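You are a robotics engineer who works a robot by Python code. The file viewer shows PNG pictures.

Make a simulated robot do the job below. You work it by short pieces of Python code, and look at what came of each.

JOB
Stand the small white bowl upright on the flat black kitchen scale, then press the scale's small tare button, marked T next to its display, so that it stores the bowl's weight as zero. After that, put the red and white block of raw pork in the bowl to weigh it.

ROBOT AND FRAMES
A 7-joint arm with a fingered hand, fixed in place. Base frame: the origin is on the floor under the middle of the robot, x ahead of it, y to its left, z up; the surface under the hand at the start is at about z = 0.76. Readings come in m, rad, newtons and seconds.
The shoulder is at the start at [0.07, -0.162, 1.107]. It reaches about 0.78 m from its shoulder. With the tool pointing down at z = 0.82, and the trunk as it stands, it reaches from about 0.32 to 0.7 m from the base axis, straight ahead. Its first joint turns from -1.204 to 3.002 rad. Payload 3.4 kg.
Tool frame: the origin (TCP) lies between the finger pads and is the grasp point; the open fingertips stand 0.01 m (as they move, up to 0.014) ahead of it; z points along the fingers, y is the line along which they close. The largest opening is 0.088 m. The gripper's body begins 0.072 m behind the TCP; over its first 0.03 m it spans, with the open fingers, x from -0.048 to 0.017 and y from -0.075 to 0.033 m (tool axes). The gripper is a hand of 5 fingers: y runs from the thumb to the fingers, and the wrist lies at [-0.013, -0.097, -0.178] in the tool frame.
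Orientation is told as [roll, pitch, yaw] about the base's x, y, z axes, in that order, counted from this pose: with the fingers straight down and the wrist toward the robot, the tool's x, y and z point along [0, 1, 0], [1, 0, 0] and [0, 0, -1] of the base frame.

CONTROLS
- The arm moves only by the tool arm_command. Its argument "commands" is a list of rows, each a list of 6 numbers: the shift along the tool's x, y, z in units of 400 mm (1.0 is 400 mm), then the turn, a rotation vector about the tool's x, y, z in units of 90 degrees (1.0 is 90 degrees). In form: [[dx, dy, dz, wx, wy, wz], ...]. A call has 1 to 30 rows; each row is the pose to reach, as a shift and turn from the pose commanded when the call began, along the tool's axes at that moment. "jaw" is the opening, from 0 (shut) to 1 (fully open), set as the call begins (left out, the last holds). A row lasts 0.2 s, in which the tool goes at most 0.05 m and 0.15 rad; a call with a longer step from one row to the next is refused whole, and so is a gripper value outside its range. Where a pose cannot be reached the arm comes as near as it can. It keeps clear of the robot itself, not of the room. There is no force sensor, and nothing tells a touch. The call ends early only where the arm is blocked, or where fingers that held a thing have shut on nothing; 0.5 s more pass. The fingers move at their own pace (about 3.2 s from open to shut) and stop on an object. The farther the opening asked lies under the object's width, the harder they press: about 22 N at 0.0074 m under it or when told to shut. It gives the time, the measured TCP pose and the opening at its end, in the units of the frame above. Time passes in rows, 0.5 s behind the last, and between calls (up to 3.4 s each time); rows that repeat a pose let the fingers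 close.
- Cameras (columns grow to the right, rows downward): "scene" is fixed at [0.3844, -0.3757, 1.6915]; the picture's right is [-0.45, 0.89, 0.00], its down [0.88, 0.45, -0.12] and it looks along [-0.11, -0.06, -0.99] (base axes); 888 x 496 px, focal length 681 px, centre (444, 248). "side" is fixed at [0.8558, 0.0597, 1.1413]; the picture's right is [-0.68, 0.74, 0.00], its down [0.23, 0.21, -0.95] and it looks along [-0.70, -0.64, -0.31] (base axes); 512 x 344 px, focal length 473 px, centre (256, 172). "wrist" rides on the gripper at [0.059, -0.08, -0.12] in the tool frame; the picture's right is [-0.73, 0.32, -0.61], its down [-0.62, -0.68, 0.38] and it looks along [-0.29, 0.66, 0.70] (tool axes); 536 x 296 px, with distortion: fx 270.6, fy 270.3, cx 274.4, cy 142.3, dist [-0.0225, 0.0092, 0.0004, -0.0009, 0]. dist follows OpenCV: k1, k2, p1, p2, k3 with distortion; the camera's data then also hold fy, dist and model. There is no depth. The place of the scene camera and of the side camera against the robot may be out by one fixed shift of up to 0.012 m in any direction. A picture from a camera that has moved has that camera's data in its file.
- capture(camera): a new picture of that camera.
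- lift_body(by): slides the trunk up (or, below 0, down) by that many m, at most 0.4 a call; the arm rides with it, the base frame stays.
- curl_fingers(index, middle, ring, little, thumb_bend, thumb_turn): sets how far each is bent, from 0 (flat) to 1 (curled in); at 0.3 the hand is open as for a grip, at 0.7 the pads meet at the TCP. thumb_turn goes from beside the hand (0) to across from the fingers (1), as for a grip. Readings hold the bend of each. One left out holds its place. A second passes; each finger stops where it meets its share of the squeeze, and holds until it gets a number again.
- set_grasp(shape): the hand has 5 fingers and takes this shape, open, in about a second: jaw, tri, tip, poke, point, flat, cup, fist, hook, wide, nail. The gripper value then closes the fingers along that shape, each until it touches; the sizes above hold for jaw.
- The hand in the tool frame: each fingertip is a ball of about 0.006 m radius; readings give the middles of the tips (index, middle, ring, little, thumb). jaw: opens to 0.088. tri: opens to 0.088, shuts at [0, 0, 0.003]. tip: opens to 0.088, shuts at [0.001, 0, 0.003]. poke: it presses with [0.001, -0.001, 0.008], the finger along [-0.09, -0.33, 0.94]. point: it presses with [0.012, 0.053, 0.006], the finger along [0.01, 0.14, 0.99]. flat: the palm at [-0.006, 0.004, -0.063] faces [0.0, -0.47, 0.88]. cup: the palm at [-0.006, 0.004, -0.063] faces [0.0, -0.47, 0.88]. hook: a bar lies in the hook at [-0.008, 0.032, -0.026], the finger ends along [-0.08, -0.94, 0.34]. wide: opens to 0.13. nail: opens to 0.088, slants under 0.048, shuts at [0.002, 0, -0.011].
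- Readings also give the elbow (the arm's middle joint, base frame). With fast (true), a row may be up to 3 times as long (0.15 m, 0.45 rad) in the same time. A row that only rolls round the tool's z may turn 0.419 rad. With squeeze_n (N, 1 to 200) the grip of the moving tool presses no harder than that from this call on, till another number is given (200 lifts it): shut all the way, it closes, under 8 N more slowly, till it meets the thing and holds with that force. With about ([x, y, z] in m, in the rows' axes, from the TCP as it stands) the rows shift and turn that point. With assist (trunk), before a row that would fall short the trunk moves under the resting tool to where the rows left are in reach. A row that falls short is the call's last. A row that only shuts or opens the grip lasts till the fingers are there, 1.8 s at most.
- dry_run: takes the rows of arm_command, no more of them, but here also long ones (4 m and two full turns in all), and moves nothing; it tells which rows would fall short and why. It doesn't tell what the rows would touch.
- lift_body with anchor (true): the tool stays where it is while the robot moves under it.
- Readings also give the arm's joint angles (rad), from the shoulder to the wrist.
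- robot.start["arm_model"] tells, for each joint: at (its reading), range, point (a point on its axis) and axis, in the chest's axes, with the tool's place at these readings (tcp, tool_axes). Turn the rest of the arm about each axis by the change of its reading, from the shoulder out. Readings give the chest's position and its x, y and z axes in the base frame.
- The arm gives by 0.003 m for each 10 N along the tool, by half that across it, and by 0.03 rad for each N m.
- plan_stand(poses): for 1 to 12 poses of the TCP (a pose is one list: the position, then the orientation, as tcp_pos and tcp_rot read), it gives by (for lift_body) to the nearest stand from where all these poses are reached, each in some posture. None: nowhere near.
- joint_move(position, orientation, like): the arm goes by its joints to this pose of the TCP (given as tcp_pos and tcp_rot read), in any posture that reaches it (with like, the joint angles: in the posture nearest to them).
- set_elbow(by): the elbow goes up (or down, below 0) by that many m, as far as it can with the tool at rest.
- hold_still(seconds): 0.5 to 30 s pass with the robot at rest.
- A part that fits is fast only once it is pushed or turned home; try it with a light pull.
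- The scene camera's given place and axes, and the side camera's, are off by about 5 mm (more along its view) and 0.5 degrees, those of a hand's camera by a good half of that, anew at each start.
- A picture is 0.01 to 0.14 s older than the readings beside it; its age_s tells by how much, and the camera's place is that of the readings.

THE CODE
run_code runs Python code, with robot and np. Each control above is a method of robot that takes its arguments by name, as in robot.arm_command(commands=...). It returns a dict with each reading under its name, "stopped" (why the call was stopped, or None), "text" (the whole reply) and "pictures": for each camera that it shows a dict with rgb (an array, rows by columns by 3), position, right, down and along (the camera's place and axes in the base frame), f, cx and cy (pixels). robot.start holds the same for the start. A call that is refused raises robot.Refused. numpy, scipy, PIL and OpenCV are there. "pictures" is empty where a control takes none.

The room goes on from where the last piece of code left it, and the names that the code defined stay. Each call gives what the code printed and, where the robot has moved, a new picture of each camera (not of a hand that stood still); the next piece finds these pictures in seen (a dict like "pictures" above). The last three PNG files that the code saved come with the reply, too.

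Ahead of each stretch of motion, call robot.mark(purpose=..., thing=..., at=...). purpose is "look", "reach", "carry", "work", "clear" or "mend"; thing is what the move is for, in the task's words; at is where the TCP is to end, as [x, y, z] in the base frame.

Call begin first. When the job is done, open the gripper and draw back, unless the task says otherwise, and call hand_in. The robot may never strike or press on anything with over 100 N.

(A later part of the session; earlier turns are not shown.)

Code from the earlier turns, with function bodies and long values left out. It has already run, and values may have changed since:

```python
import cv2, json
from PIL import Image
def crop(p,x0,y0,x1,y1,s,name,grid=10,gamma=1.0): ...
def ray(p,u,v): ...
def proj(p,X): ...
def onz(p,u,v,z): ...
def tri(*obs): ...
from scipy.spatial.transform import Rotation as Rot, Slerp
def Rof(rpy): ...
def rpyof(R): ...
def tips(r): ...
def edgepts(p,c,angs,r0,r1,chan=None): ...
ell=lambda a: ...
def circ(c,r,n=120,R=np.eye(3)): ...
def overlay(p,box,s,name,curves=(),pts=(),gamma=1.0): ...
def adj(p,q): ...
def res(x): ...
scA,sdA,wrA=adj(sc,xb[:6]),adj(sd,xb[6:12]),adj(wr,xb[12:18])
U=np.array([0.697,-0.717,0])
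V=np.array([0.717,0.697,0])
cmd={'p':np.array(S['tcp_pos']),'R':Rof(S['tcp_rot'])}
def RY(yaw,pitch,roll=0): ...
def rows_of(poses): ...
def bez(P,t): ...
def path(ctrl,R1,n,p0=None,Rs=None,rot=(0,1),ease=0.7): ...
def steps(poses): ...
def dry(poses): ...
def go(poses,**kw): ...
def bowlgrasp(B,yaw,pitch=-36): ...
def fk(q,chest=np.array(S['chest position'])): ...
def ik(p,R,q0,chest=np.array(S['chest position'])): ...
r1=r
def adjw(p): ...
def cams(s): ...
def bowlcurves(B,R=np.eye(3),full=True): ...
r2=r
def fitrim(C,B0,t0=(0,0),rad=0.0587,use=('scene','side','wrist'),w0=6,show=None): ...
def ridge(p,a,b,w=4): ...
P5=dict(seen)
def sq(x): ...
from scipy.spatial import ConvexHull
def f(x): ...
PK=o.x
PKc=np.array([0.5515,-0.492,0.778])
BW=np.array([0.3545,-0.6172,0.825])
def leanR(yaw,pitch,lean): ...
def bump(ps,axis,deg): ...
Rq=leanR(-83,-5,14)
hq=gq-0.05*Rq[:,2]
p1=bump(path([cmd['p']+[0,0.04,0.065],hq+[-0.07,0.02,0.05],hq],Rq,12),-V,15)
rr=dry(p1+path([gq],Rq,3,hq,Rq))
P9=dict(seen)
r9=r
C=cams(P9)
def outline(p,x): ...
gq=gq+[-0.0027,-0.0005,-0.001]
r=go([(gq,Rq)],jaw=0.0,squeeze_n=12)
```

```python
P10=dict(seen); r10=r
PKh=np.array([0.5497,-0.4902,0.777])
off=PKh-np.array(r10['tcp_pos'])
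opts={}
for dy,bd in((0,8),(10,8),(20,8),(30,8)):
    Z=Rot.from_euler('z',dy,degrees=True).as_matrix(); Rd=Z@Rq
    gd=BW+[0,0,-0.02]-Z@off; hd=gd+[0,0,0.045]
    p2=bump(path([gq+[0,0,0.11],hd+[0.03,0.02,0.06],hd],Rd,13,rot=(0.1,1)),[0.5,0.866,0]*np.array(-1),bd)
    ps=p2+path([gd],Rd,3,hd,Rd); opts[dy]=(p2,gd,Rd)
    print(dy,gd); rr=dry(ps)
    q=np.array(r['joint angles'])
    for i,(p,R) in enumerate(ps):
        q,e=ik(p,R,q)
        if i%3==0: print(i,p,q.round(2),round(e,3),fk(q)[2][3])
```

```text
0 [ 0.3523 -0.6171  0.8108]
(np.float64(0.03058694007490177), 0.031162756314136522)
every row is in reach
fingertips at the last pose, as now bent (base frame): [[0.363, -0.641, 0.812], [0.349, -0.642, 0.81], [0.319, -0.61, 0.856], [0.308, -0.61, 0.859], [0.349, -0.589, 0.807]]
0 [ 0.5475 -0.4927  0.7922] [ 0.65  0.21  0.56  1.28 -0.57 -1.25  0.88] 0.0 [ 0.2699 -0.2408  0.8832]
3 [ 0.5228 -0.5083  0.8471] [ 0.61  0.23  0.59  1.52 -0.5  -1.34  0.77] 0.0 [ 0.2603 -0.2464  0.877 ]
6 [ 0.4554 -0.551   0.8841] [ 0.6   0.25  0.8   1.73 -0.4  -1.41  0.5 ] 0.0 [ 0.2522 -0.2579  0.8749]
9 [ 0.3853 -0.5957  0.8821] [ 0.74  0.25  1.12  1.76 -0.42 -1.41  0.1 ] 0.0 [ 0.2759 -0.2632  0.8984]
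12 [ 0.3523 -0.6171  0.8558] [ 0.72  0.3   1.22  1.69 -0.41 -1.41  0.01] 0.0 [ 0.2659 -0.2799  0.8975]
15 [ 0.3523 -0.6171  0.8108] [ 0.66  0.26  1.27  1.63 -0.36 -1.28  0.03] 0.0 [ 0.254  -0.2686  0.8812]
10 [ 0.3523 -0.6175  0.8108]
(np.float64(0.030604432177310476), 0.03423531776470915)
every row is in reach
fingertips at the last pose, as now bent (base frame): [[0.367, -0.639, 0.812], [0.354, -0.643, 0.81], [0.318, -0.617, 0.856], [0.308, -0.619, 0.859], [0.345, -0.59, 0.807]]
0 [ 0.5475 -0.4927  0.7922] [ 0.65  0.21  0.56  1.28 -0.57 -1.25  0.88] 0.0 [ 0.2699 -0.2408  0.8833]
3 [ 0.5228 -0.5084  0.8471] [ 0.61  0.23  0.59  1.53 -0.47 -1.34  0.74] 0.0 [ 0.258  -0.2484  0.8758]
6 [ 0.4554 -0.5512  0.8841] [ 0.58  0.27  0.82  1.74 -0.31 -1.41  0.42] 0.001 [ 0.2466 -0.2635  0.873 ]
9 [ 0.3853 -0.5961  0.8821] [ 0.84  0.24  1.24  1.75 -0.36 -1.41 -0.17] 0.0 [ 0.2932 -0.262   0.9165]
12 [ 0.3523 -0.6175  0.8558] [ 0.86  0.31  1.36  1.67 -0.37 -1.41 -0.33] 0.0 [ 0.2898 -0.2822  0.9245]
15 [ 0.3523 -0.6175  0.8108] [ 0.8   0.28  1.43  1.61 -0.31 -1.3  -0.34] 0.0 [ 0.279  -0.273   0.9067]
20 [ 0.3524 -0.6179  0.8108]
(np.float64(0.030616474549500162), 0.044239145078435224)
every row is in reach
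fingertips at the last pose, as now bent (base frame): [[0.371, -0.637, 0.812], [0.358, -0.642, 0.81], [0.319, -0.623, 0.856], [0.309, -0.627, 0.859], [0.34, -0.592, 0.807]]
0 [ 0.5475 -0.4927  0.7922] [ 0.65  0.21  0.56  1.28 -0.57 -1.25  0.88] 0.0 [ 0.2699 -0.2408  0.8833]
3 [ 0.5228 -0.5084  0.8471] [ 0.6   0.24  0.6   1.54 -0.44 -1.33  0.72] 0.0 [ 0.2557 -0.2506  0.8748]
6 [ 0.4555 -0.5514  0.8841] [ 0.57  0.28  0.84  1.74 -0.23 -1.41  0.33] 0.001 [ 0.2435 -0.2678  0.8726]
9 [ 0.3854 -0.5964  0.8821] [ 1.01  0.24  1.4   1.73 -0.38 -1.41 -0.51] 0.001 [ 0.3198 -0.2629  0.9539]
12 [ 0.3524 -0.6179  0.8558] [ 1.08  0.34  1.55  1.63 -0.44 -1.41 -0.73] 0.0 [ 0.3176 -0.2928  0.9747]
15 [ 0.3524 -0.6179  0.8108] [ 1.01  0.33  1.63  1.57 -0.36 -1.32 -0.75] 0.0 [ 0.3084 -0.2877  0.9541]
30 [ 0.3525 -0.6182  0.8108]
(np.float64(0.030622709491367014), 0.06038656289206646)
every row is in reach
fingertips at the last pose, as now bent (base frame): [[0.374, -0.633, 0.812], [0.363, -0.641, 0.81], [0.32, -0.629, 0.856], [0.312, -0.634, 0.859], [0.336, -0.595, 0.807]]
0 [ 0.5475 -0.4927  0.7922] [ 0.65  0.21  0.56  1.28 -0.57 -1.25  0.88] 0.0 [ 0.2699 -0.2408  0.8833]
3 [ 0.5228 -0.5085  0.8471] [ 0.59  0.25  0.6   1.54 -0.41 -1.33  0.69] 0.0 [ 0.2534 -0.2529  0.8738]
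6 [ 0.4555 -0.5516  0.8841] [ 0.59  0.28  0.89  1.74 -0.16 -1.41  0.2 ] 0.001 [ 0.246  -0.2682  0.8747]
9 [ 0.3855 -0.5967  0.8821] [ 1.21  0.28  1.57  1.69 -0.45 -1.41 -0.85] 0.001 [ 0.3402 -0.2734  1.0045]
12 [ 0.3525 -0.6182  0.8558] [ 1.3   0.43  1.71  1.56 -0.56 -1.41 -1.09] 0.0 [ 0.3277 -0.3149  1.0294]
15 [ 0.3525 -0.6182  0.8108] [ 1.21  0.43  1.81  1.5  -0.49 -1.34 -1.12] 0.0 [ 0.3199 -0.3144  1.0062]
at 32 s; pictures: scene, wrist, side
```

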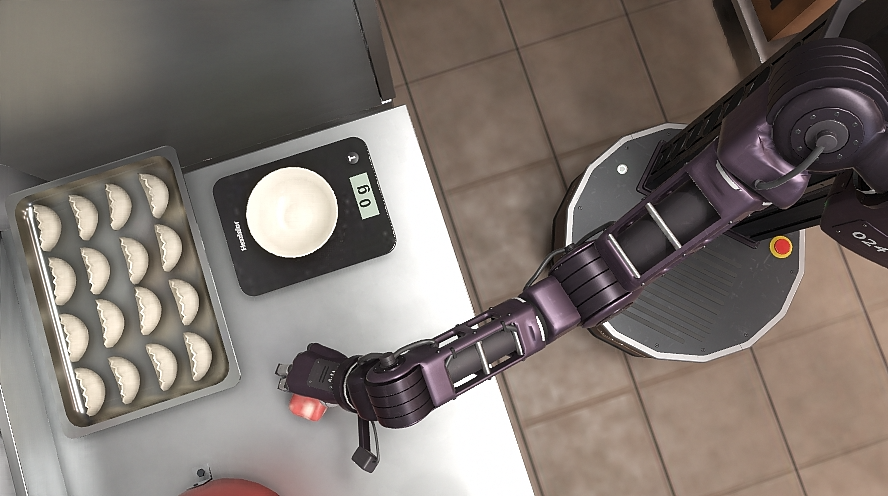

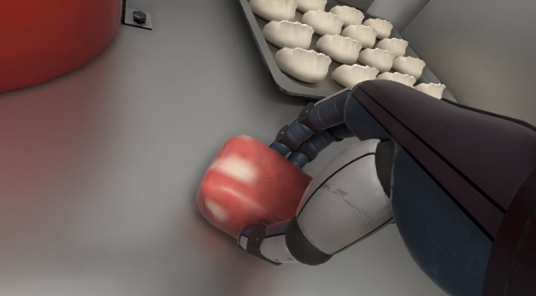

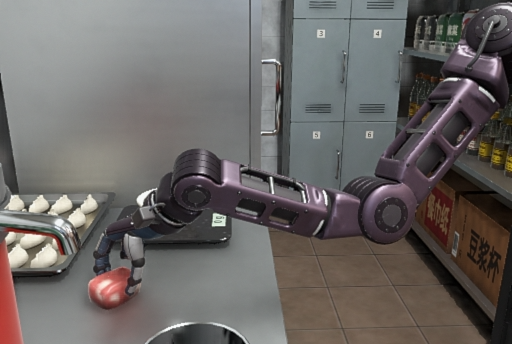

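```python
p2,gd,Rd=opts[0]
robot.mark(purpose='carry',thing='block of raw pork',at=gd.tolist())
r=go(p2)
```

```text
t: 35.3
tcp_pos: [0.3523, -0.6158, 0.8573]
tcp_rot: [0.24, -0.082, -1.443]
finger_gap: 0.0386
shape: tri
bend: [0.52, 0.53, 1.0, 1.0, 0.52, 1.0]
fingertips: [[0.0069, 0.0255, 0.0035], [-0.0074, 0.0252, 0.0032], [-0.0212, -0.0041, -0.0556], [-0.0319, -0.0045, -0.0594], [0.0001, -0.0285, 0.0028]]
joint angles: [0.829, 0.267, 1.295, 1.71, -0.478, -1.367, -0.117]
elbow: [0.2897, -0.2686, 0.9191]
joints allow a turn about the tool's z of: [1.745, -0.349]
trunk travel left (down, up): [-0.593, 0.347]
chest position: [0.0004, -0.0029, 1.1066]
chest axes: [[1.0, 0.0, -0.0006], [0.0, 1.0, 0.0023], [0.0006, -0.0023, 1.0]]
stopped None err [0.     0.0013 0.0015] [0.0047 0.005  0.0053]
at 35 s; pictures: scene, wrist, side
```

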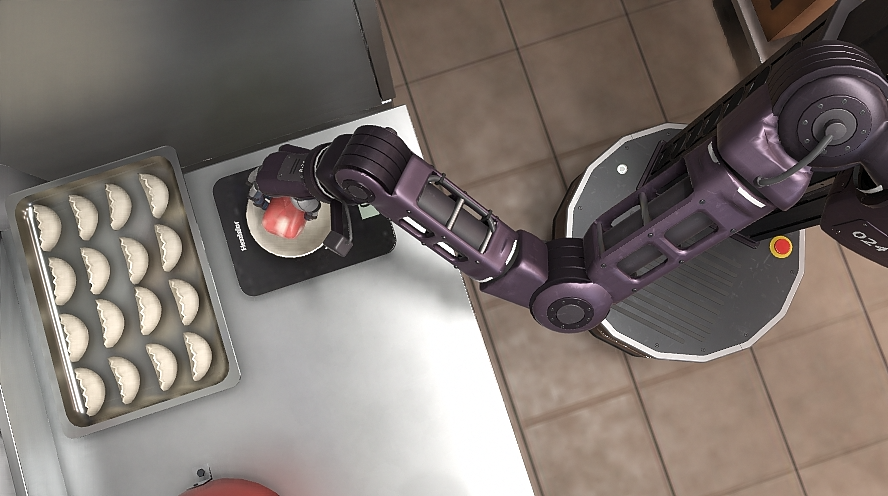

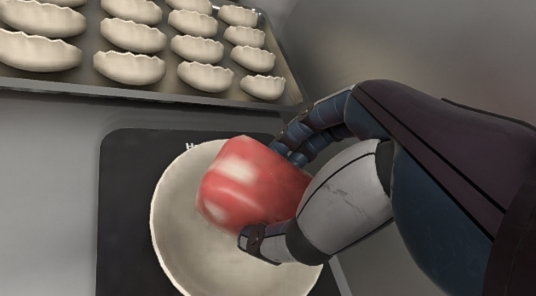

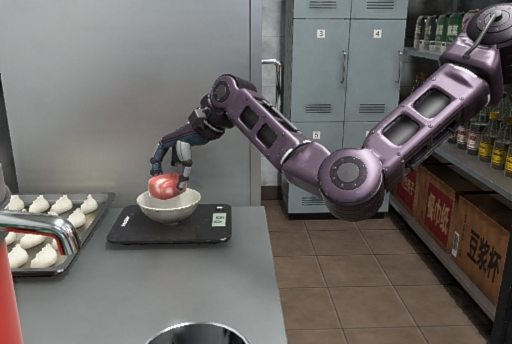

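```python
P11=dict(seen); r11=r; C=cams(P11)
def intool(p,r):
    R=Rof(r['tcp_rot']);p=dict(p);p['position']=R.T@(p['position']-np.array(r['tcp_pos']))
    for k in('right','down','along'):p[k]=R.T@p[k]
    return p
print('ring pip',tri((intool(scA,r1),454.5,273),(intool(sdA,r9),123.5,223)))
print('little pip',tri((intool(scA,r1),451,259),(intool(sdA,r2),253.5,221)), 'ring',tri((intool(scA,r1),454.5,273),(intool(sdA,r2),254.5,226.5)))
PKn=PK.copy(); PKn[:3]=np.array(r11['tcp_pos'])+off; PKn[3:6]=[0.0335,0.0235,0.017]
overlay(C['side'],(125,125,215,235),10,'a.png',[outline(C['side'],PKn),circ(BW,0.0587)],tips(r11),gamma=0.7)
overlay(C['wrist'],(140,110,340,296),5,'b.png',[outline(C['wrist'],PKn),circ(BW,0.0587)],gamma=0.8)
Q=sq(np.r_[0,0,0,PKn[3:]]); rr_=np.hypot(Q[:,0],Q[:,1])
zin=np.interp(rr_,[0,0.012,0.024,0.037,0.045,0.0505,0.056],[-0.042,-0.041,-0.038,-0.03,-0.02,-0.01,0])
print('rest centre under rim',np.max(zin-Q[:,2]))
```

```text
ring pip (array([-0.0253,  0.0247, -0.0288]), [0.0028354674096951684, 0.002835467409695185])
little pip (array([-0.0412,  0.0146, -0.0366]), [0.0008489951903238665, 0.0008489951903239225]) ring (array([-0.0274,  0.0224, -0.0292]), [0.00015663062115717598, 0.00015663062115722805])
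rest centre under rim -0.019060872719147685
at 35 s; pictures: a.png, b.png
```

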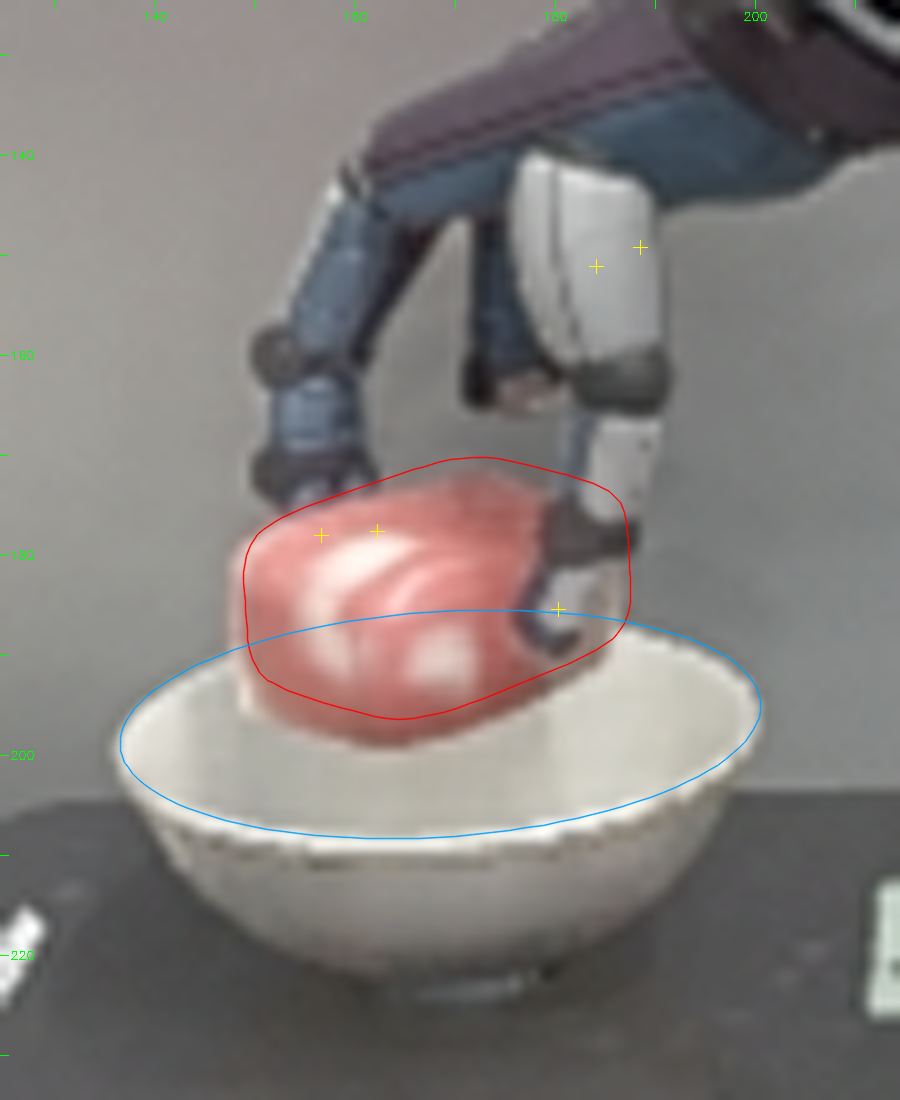

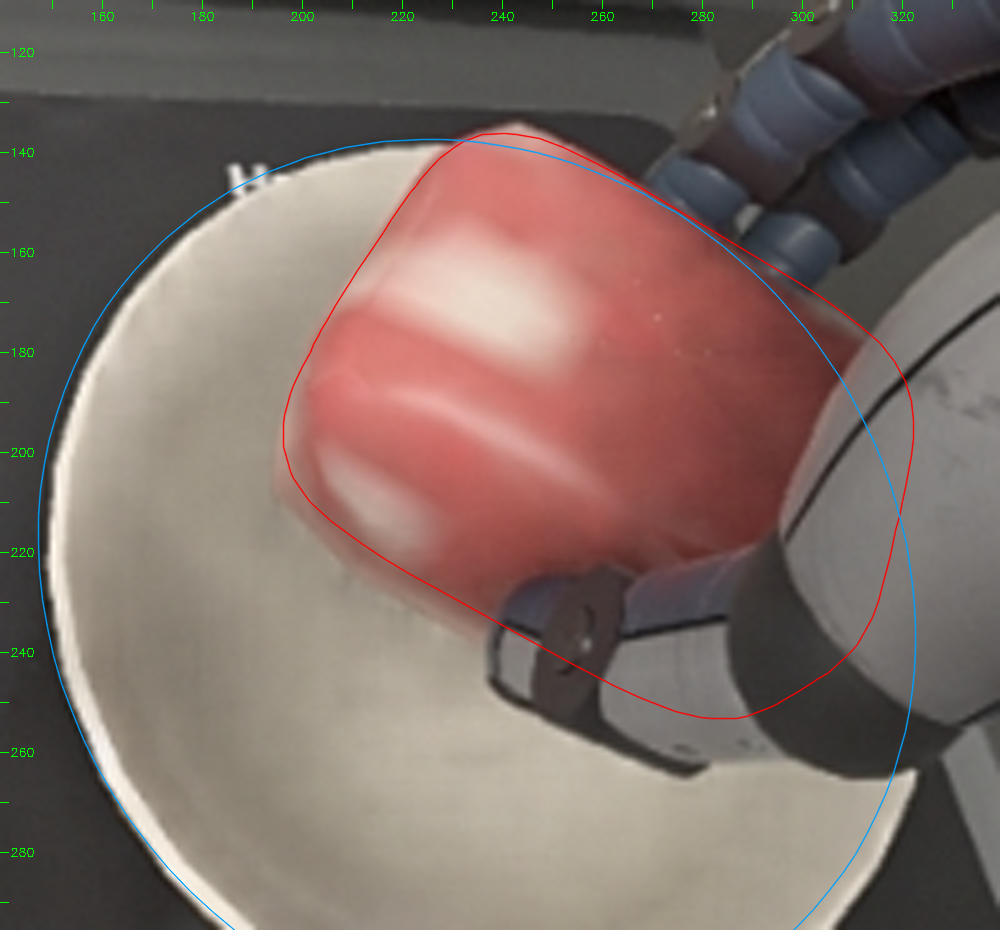

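```python
gd=cmd['p']-0.0018*U+[0,0,-0.044]
robot.mark(purpose='carry',thing='block of raw pork',at=gd.tolist())
r=go(path([gd],cmd['R'],6,ease=1.0))
p=robot.capture(camera='side')['pictures']['side']
crop(p,120,140,240,245,9,'a.png',gamma=0.8)
```

```text
t: 36.7
tcp_pos: [0.3512, -0.6152, 0.8162]
tcp_rot: [0.242, -0.086, -1.443]
finger_gap: 0.0387
shape: tri
bend: [0.52, 0.53, 1.0, 1.0, 0.55, 1.0]
fingertips: [[0.0081, 0.0253, 0.0032], [-0.0074, 0.0252, 0.0032], [-0.0212, -0.0041, -0.0556], [-0.0319, -0.0045, -0.0594], [0.0006, -0.0274, 0.0017]]
joint angles: [0.867, 0.213, 1.438, 1.665, -0.478, -1.211, -0.218]
elbow: [0.2969, -0.255, 0.9177]
joints allow a turn about the tool's z of: [1.745, -0.524]
trunk travel left (down, up): [-0.593, 0.347]
chest position: [0.0006, -0.0014, 1.107]
chest axes: [[1.0, 0.0001, -0.0003], [-0.0001, 1.0, 0.0015], [0.0003, -0.0015, 1.0]]
stopped None err [0.0002 0.0006 0.0044] [0.001  0.0025 0.0054]
at 37 s; pictures: scene, wrist, side, a.png
```

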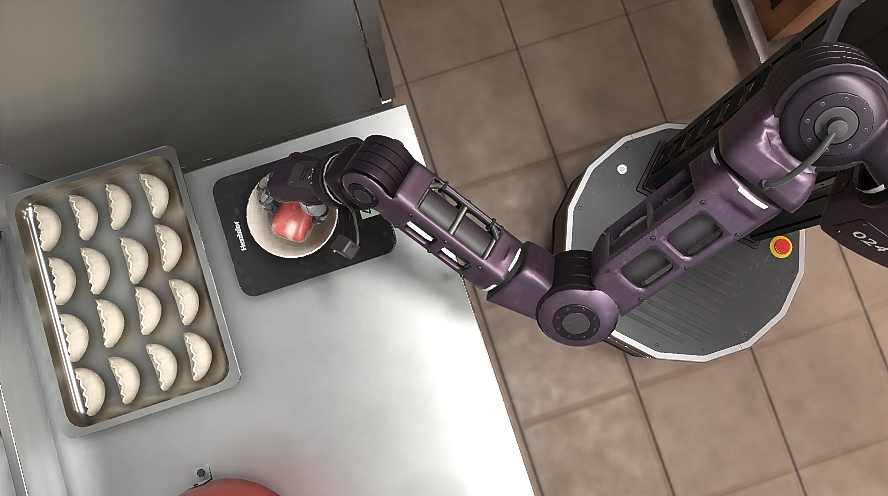

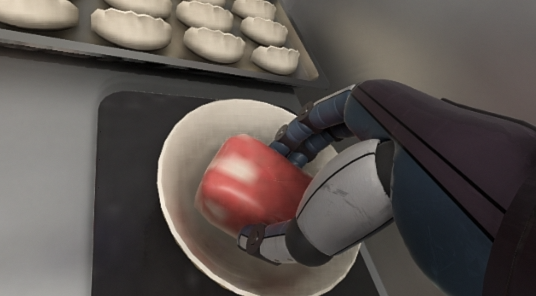

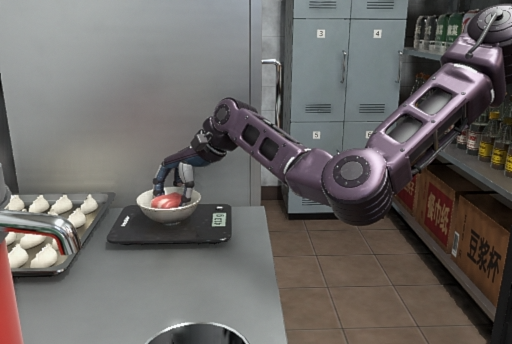

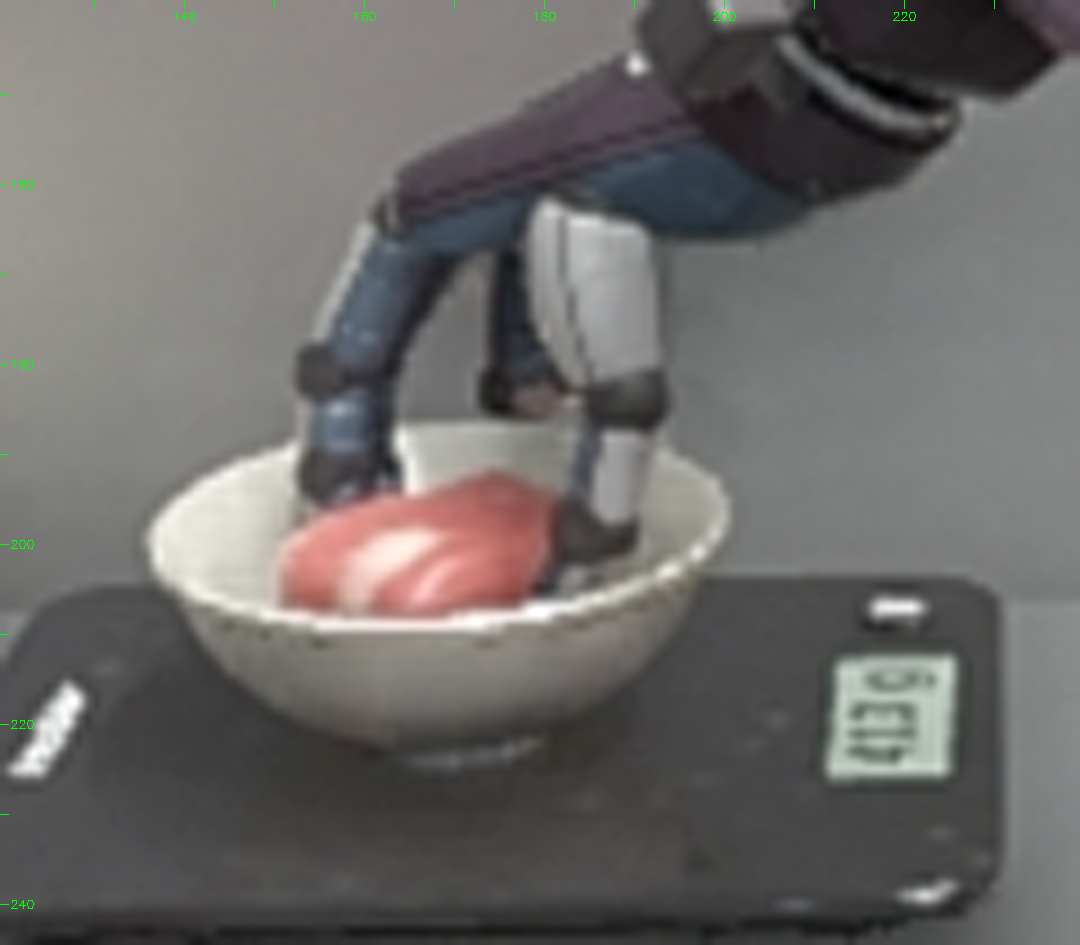

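```python
rel=cmd['p']+[0,0,0.0025]
end=np.array([0.335,-0.535,0.915]); Re=RY(-58,-22,6)
ps=path([rel+[-0.004,0.003,0.085],end],Re,10,p0=rel,rot=(0.28,1))
rr=dry([(rel,cmd['R'])]+ps)
q=np.array(r['joint angles'])
for i,(p,R) in enumerate(ps):
    q,e=ik(p,R,q); print(i,p,q.round(2),round(e,3),fk(q)[2][3])
if 'every row is in reach' in rr['text']:
    robot.mark(purpose='clear',thing='block of raw pork',at=end.tolist())
    r=go([(rel,cmd['R'])],jaw=0.65)
    if r['finger_gap']>0.051: r=go(ps)
```

```text
(np.float64(0.01899361398424015), 0.09597545384814779)
every row is in reach
fingertips at the last pose, as now bent (base frame): [[0.355, -0.55, 0.924], [0.342, -0.558, 0.922], [0.3, -0.528, 0.964], [0.29, -0.532, 0.966], [0.322, -0.512, 0.904]]
0 [ 0.3507 -0.6154  0.8213] [ 0.88  0.22  1.43  1.66 -0.49 -1.22 -0.21] 0.0 [ 0.2987 -0.2569  0.9205]
1 [ 0.35   -0.6141  0.8331] [ 0.89  0.22  1.42  1.68 -0.5  -1.25 -0.22] 0.0 [ 0.3019 -0.2577  0.9249]
2 [ 0.3489 -0.6109  0.8482] [ 0.92  0.22  1.4   1.72 -0.52 -1.29 -0.23] 0.0 [ 0.3061 -0.2578  0.9305]
3 [ 0.3473 -0.6048  0.8648] [ 0.91  0.21  1.37  1.79 -0.49 -1.33 -0.29] 0.0 [ 0.3068 -0.2544  0.9296]
4 [ 0.3452 -0.5949  0.8809] [ 0.89  0.19  1.34  1.87 -0.42 -1.38 -0.37] 0.0 [ 0.3048 -0.2484  0.924 ]
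5 [ 0.3427 -0.5818  0.8944] [ 0.92  0.16  1.36  1.97 -0.38 -1.41 -0.51] 0.0 [ 0.3115 -0.2374  0.9279]
6 [ 0.3401 -0.567   0.904 ] [ 1.02  0.1   1.43  2.05 -0.36 -1.41 -0.72] 0.001 [ 0.3301 -0.2218  0.9493]
7 [ 0.3378 -0.553   0.9101] [ 1.12  0.06  1.51  2.13 -0.34 -1.41 -0.93] 0.001 [ 0.3464 -0.2089  0.975 ]
8 [ 0.3361 -0.5418  0.9135] [ 1.23  0.04  1.6   2.18 -0.32 -1.41 -1.11] 0.001 [ 0.3587 -0.2009  1.0015]
9 [ 0.335 -0.535  0.915] [ 1.3   0.03  1.65  2.21 -0.31 -1.41 -1.24] 0.0 [ 0.3655 -0.1978  1.0213]
t: 37.4
tcp_pos: [0.3516, -0.6151, 0.8159]
tcp_rot: [0.241, -0.082, -1.445]
finger_gap: 0.0496
shape: tri
bend: [0.47, 0.48, 1.0, 1.0, 0.48, 0.99]
fingertips: [[0.0079, 0.0311, 0.0026], [-0.0066, 0.0301, 0.0024], [-0.0212, -0.0041, -0.0556], [-0.0319, -0.0045, -0.0594], [0.0007, -0.0337, 0.0017]]
joint angles: [0.869, 0.213, 1.436, 1.665, -0.482, -1.215, -0.218]
elbow: [0.2969, -0.255, 0.9177]
joints allow a turn about the tool's z of: [1.745, -0.524]
trunk travel left (down, up): [-0.593, 0.347]
chest position: [-0.0, -0.0025, 1.1056]
chest axes: [[1.0, 0.0, -0.0005], [0.0, 1.0, 0.0022], [0.0005, -0.0022, 1.0]]
stopped None err [0.0006 0.0007 0.0016] [0.0048 0.004  0.0033]
at 38 s; pictures: scene, wrist, side
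```

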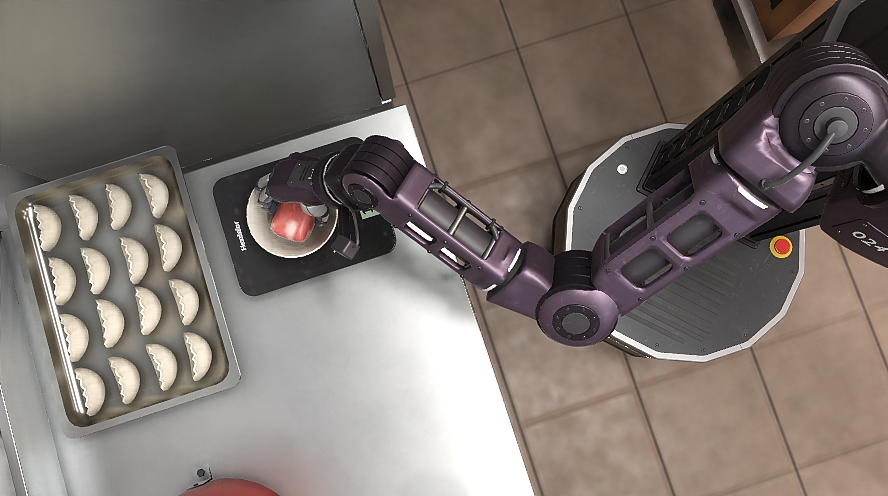

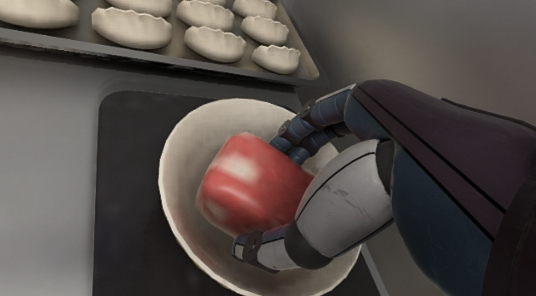

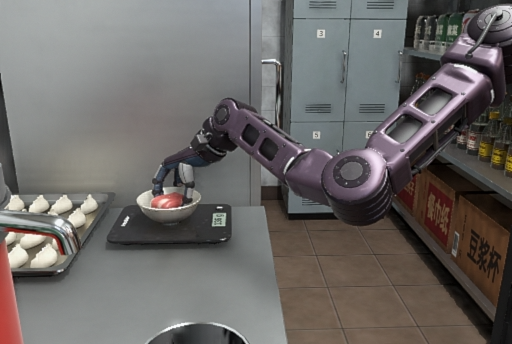

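```python
end=np.array([0.335,-0.535,0.915]); Re=RY(-75,-28,14)
ps=path([rel+[-0.004,0.003,0.085],end],Re,9,rot=(0.25,1),ease=0.6)
rr=dry(ps)
q=np.array(r['joint angles'])
for i,(p,R) in enumerate(ps):
    q,e=ik(p,R,q)
print(q,fk(q)[2][3])
if 'every row is in reach' in rr['text']:
    robot.mark(purpose='clear',thing='block of raw pork',at=end.tolist())
    r=go(ps,jaw=1.0)
```

```text
(np.float64(0.020466002988356748), 0.08156227543730668)
every row is in reach
fingertips at the last pose, as now bent (base frame): [[0.351, -0.561, 0.932], [0.337, -0.567, 0.928], [0.296, -0.517, 0.955], [0.285, -0.518, 0.957], [0.328, -0.504, 0.898]]
[ 0.7511 -0.0642  1.3091  2.2615 -0.201  -1.2634 -0.4248] [ 0.2863 -0.1694  0.8846]
t: 39.9
tcp_pos: [0.3349, -0.5336, 0.9171]
tcp_rot: [0.238, -0.483, -1.302]
finger_gap: 0.0827
shape: tri
bend: [0.31, 0.3, 0.95, 0.97, 0.33, 0.97]
fingertips: [[0.0071, 0.048, 0.0034], [-0.007, 0.05, 0.0027], [-0.0202, -0.0057, -0.047], [-0.0304, -0.0069, -0.0524], [-0.0007, -0.05, 0.0011]]
joint angles: [0.742, -0.061, 1.293, 2.278, -0.206, -1.285, -0.417]
elbow: [0.2833, -0.1681, 0.8849]
joints allow a turn about the tool's z of: [6.283, -2.618]
trunk travel left (down, up): [-0.593, 0.347]
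chest position: [-0.0001, -0.002, 1.1055]
chest axes: [[1.0, 0.0, -0.0004], [0.0, 1.0, 0.0018], [0.0004, -0.0018, 1.0]]
stopped None err [-0.0001  0.0014  0.0021] [0.004  0.0069 0.004 ]
at 40 s; pictures: scene, wrist, side
```

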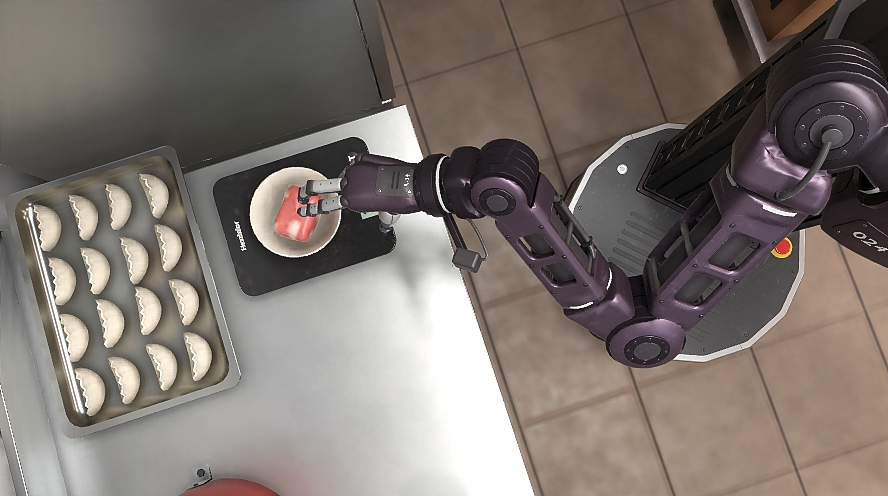

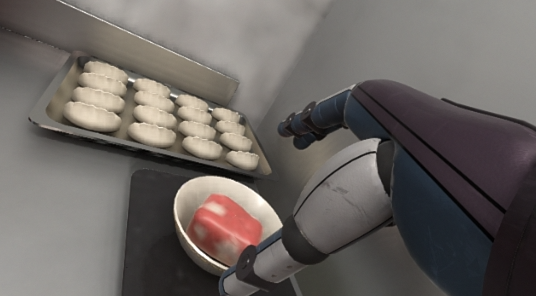

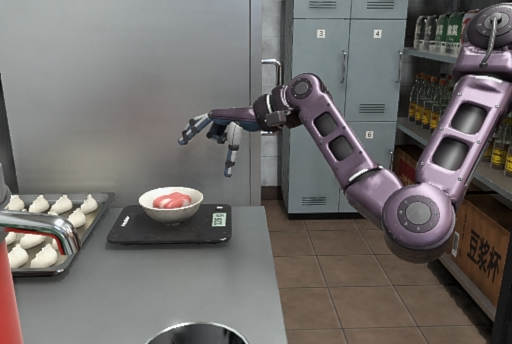

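```python
ims=[robot.capture(camera='side')['pictures']['side'] for _ in range(5)]
def disp(im):
    src=np.float32([(211.3,226),(212.5,212.5),(226,212.3),(225.4,226)]); dst=np.float32([(40,30),(440,30),(440,200),(40,200)])
    return cv2.warpPerspective(im,cv2.getPerspectiveTransform(src,dst),(480,230),flags=cv2.INTER_CUBIC)
avg=np.mean([p['rgb'] for p in ims[1:]],0).astype(np.uint8)
Image.fromarray(np.vstack([disp(avg),disp(ims[0]['rgb']),disp(P5['side']['rgb'])])).save('a.png')
crop(ims[-1],100,95,260,250,7,'b.png')
```

```text
at 40 s; pictures: a.png, b.png
```

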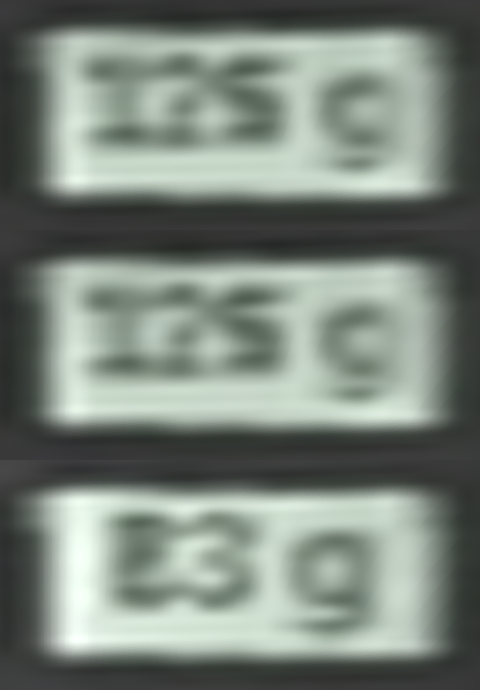

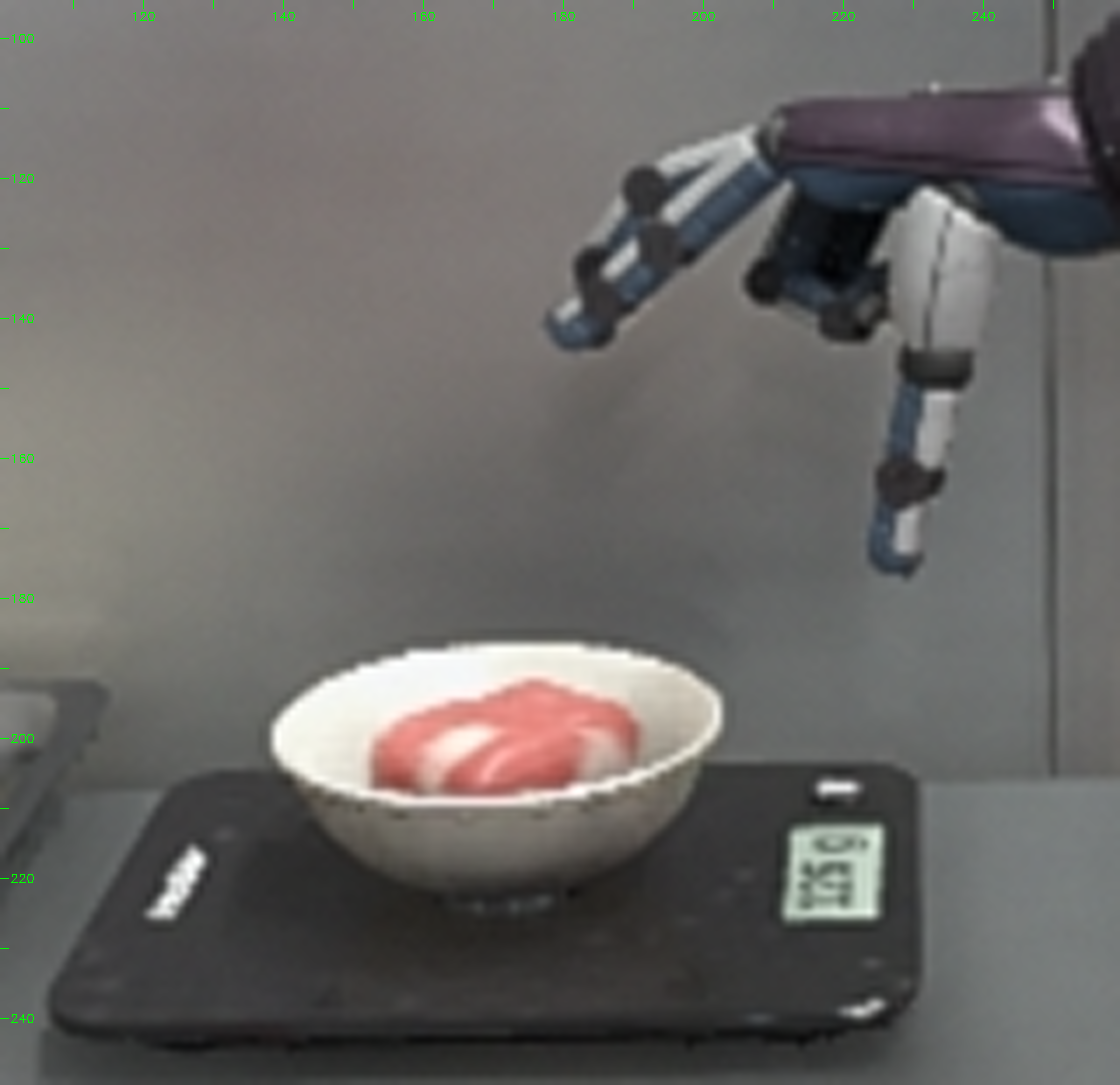

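Request:
hand_in()

```text
Handed in.
```

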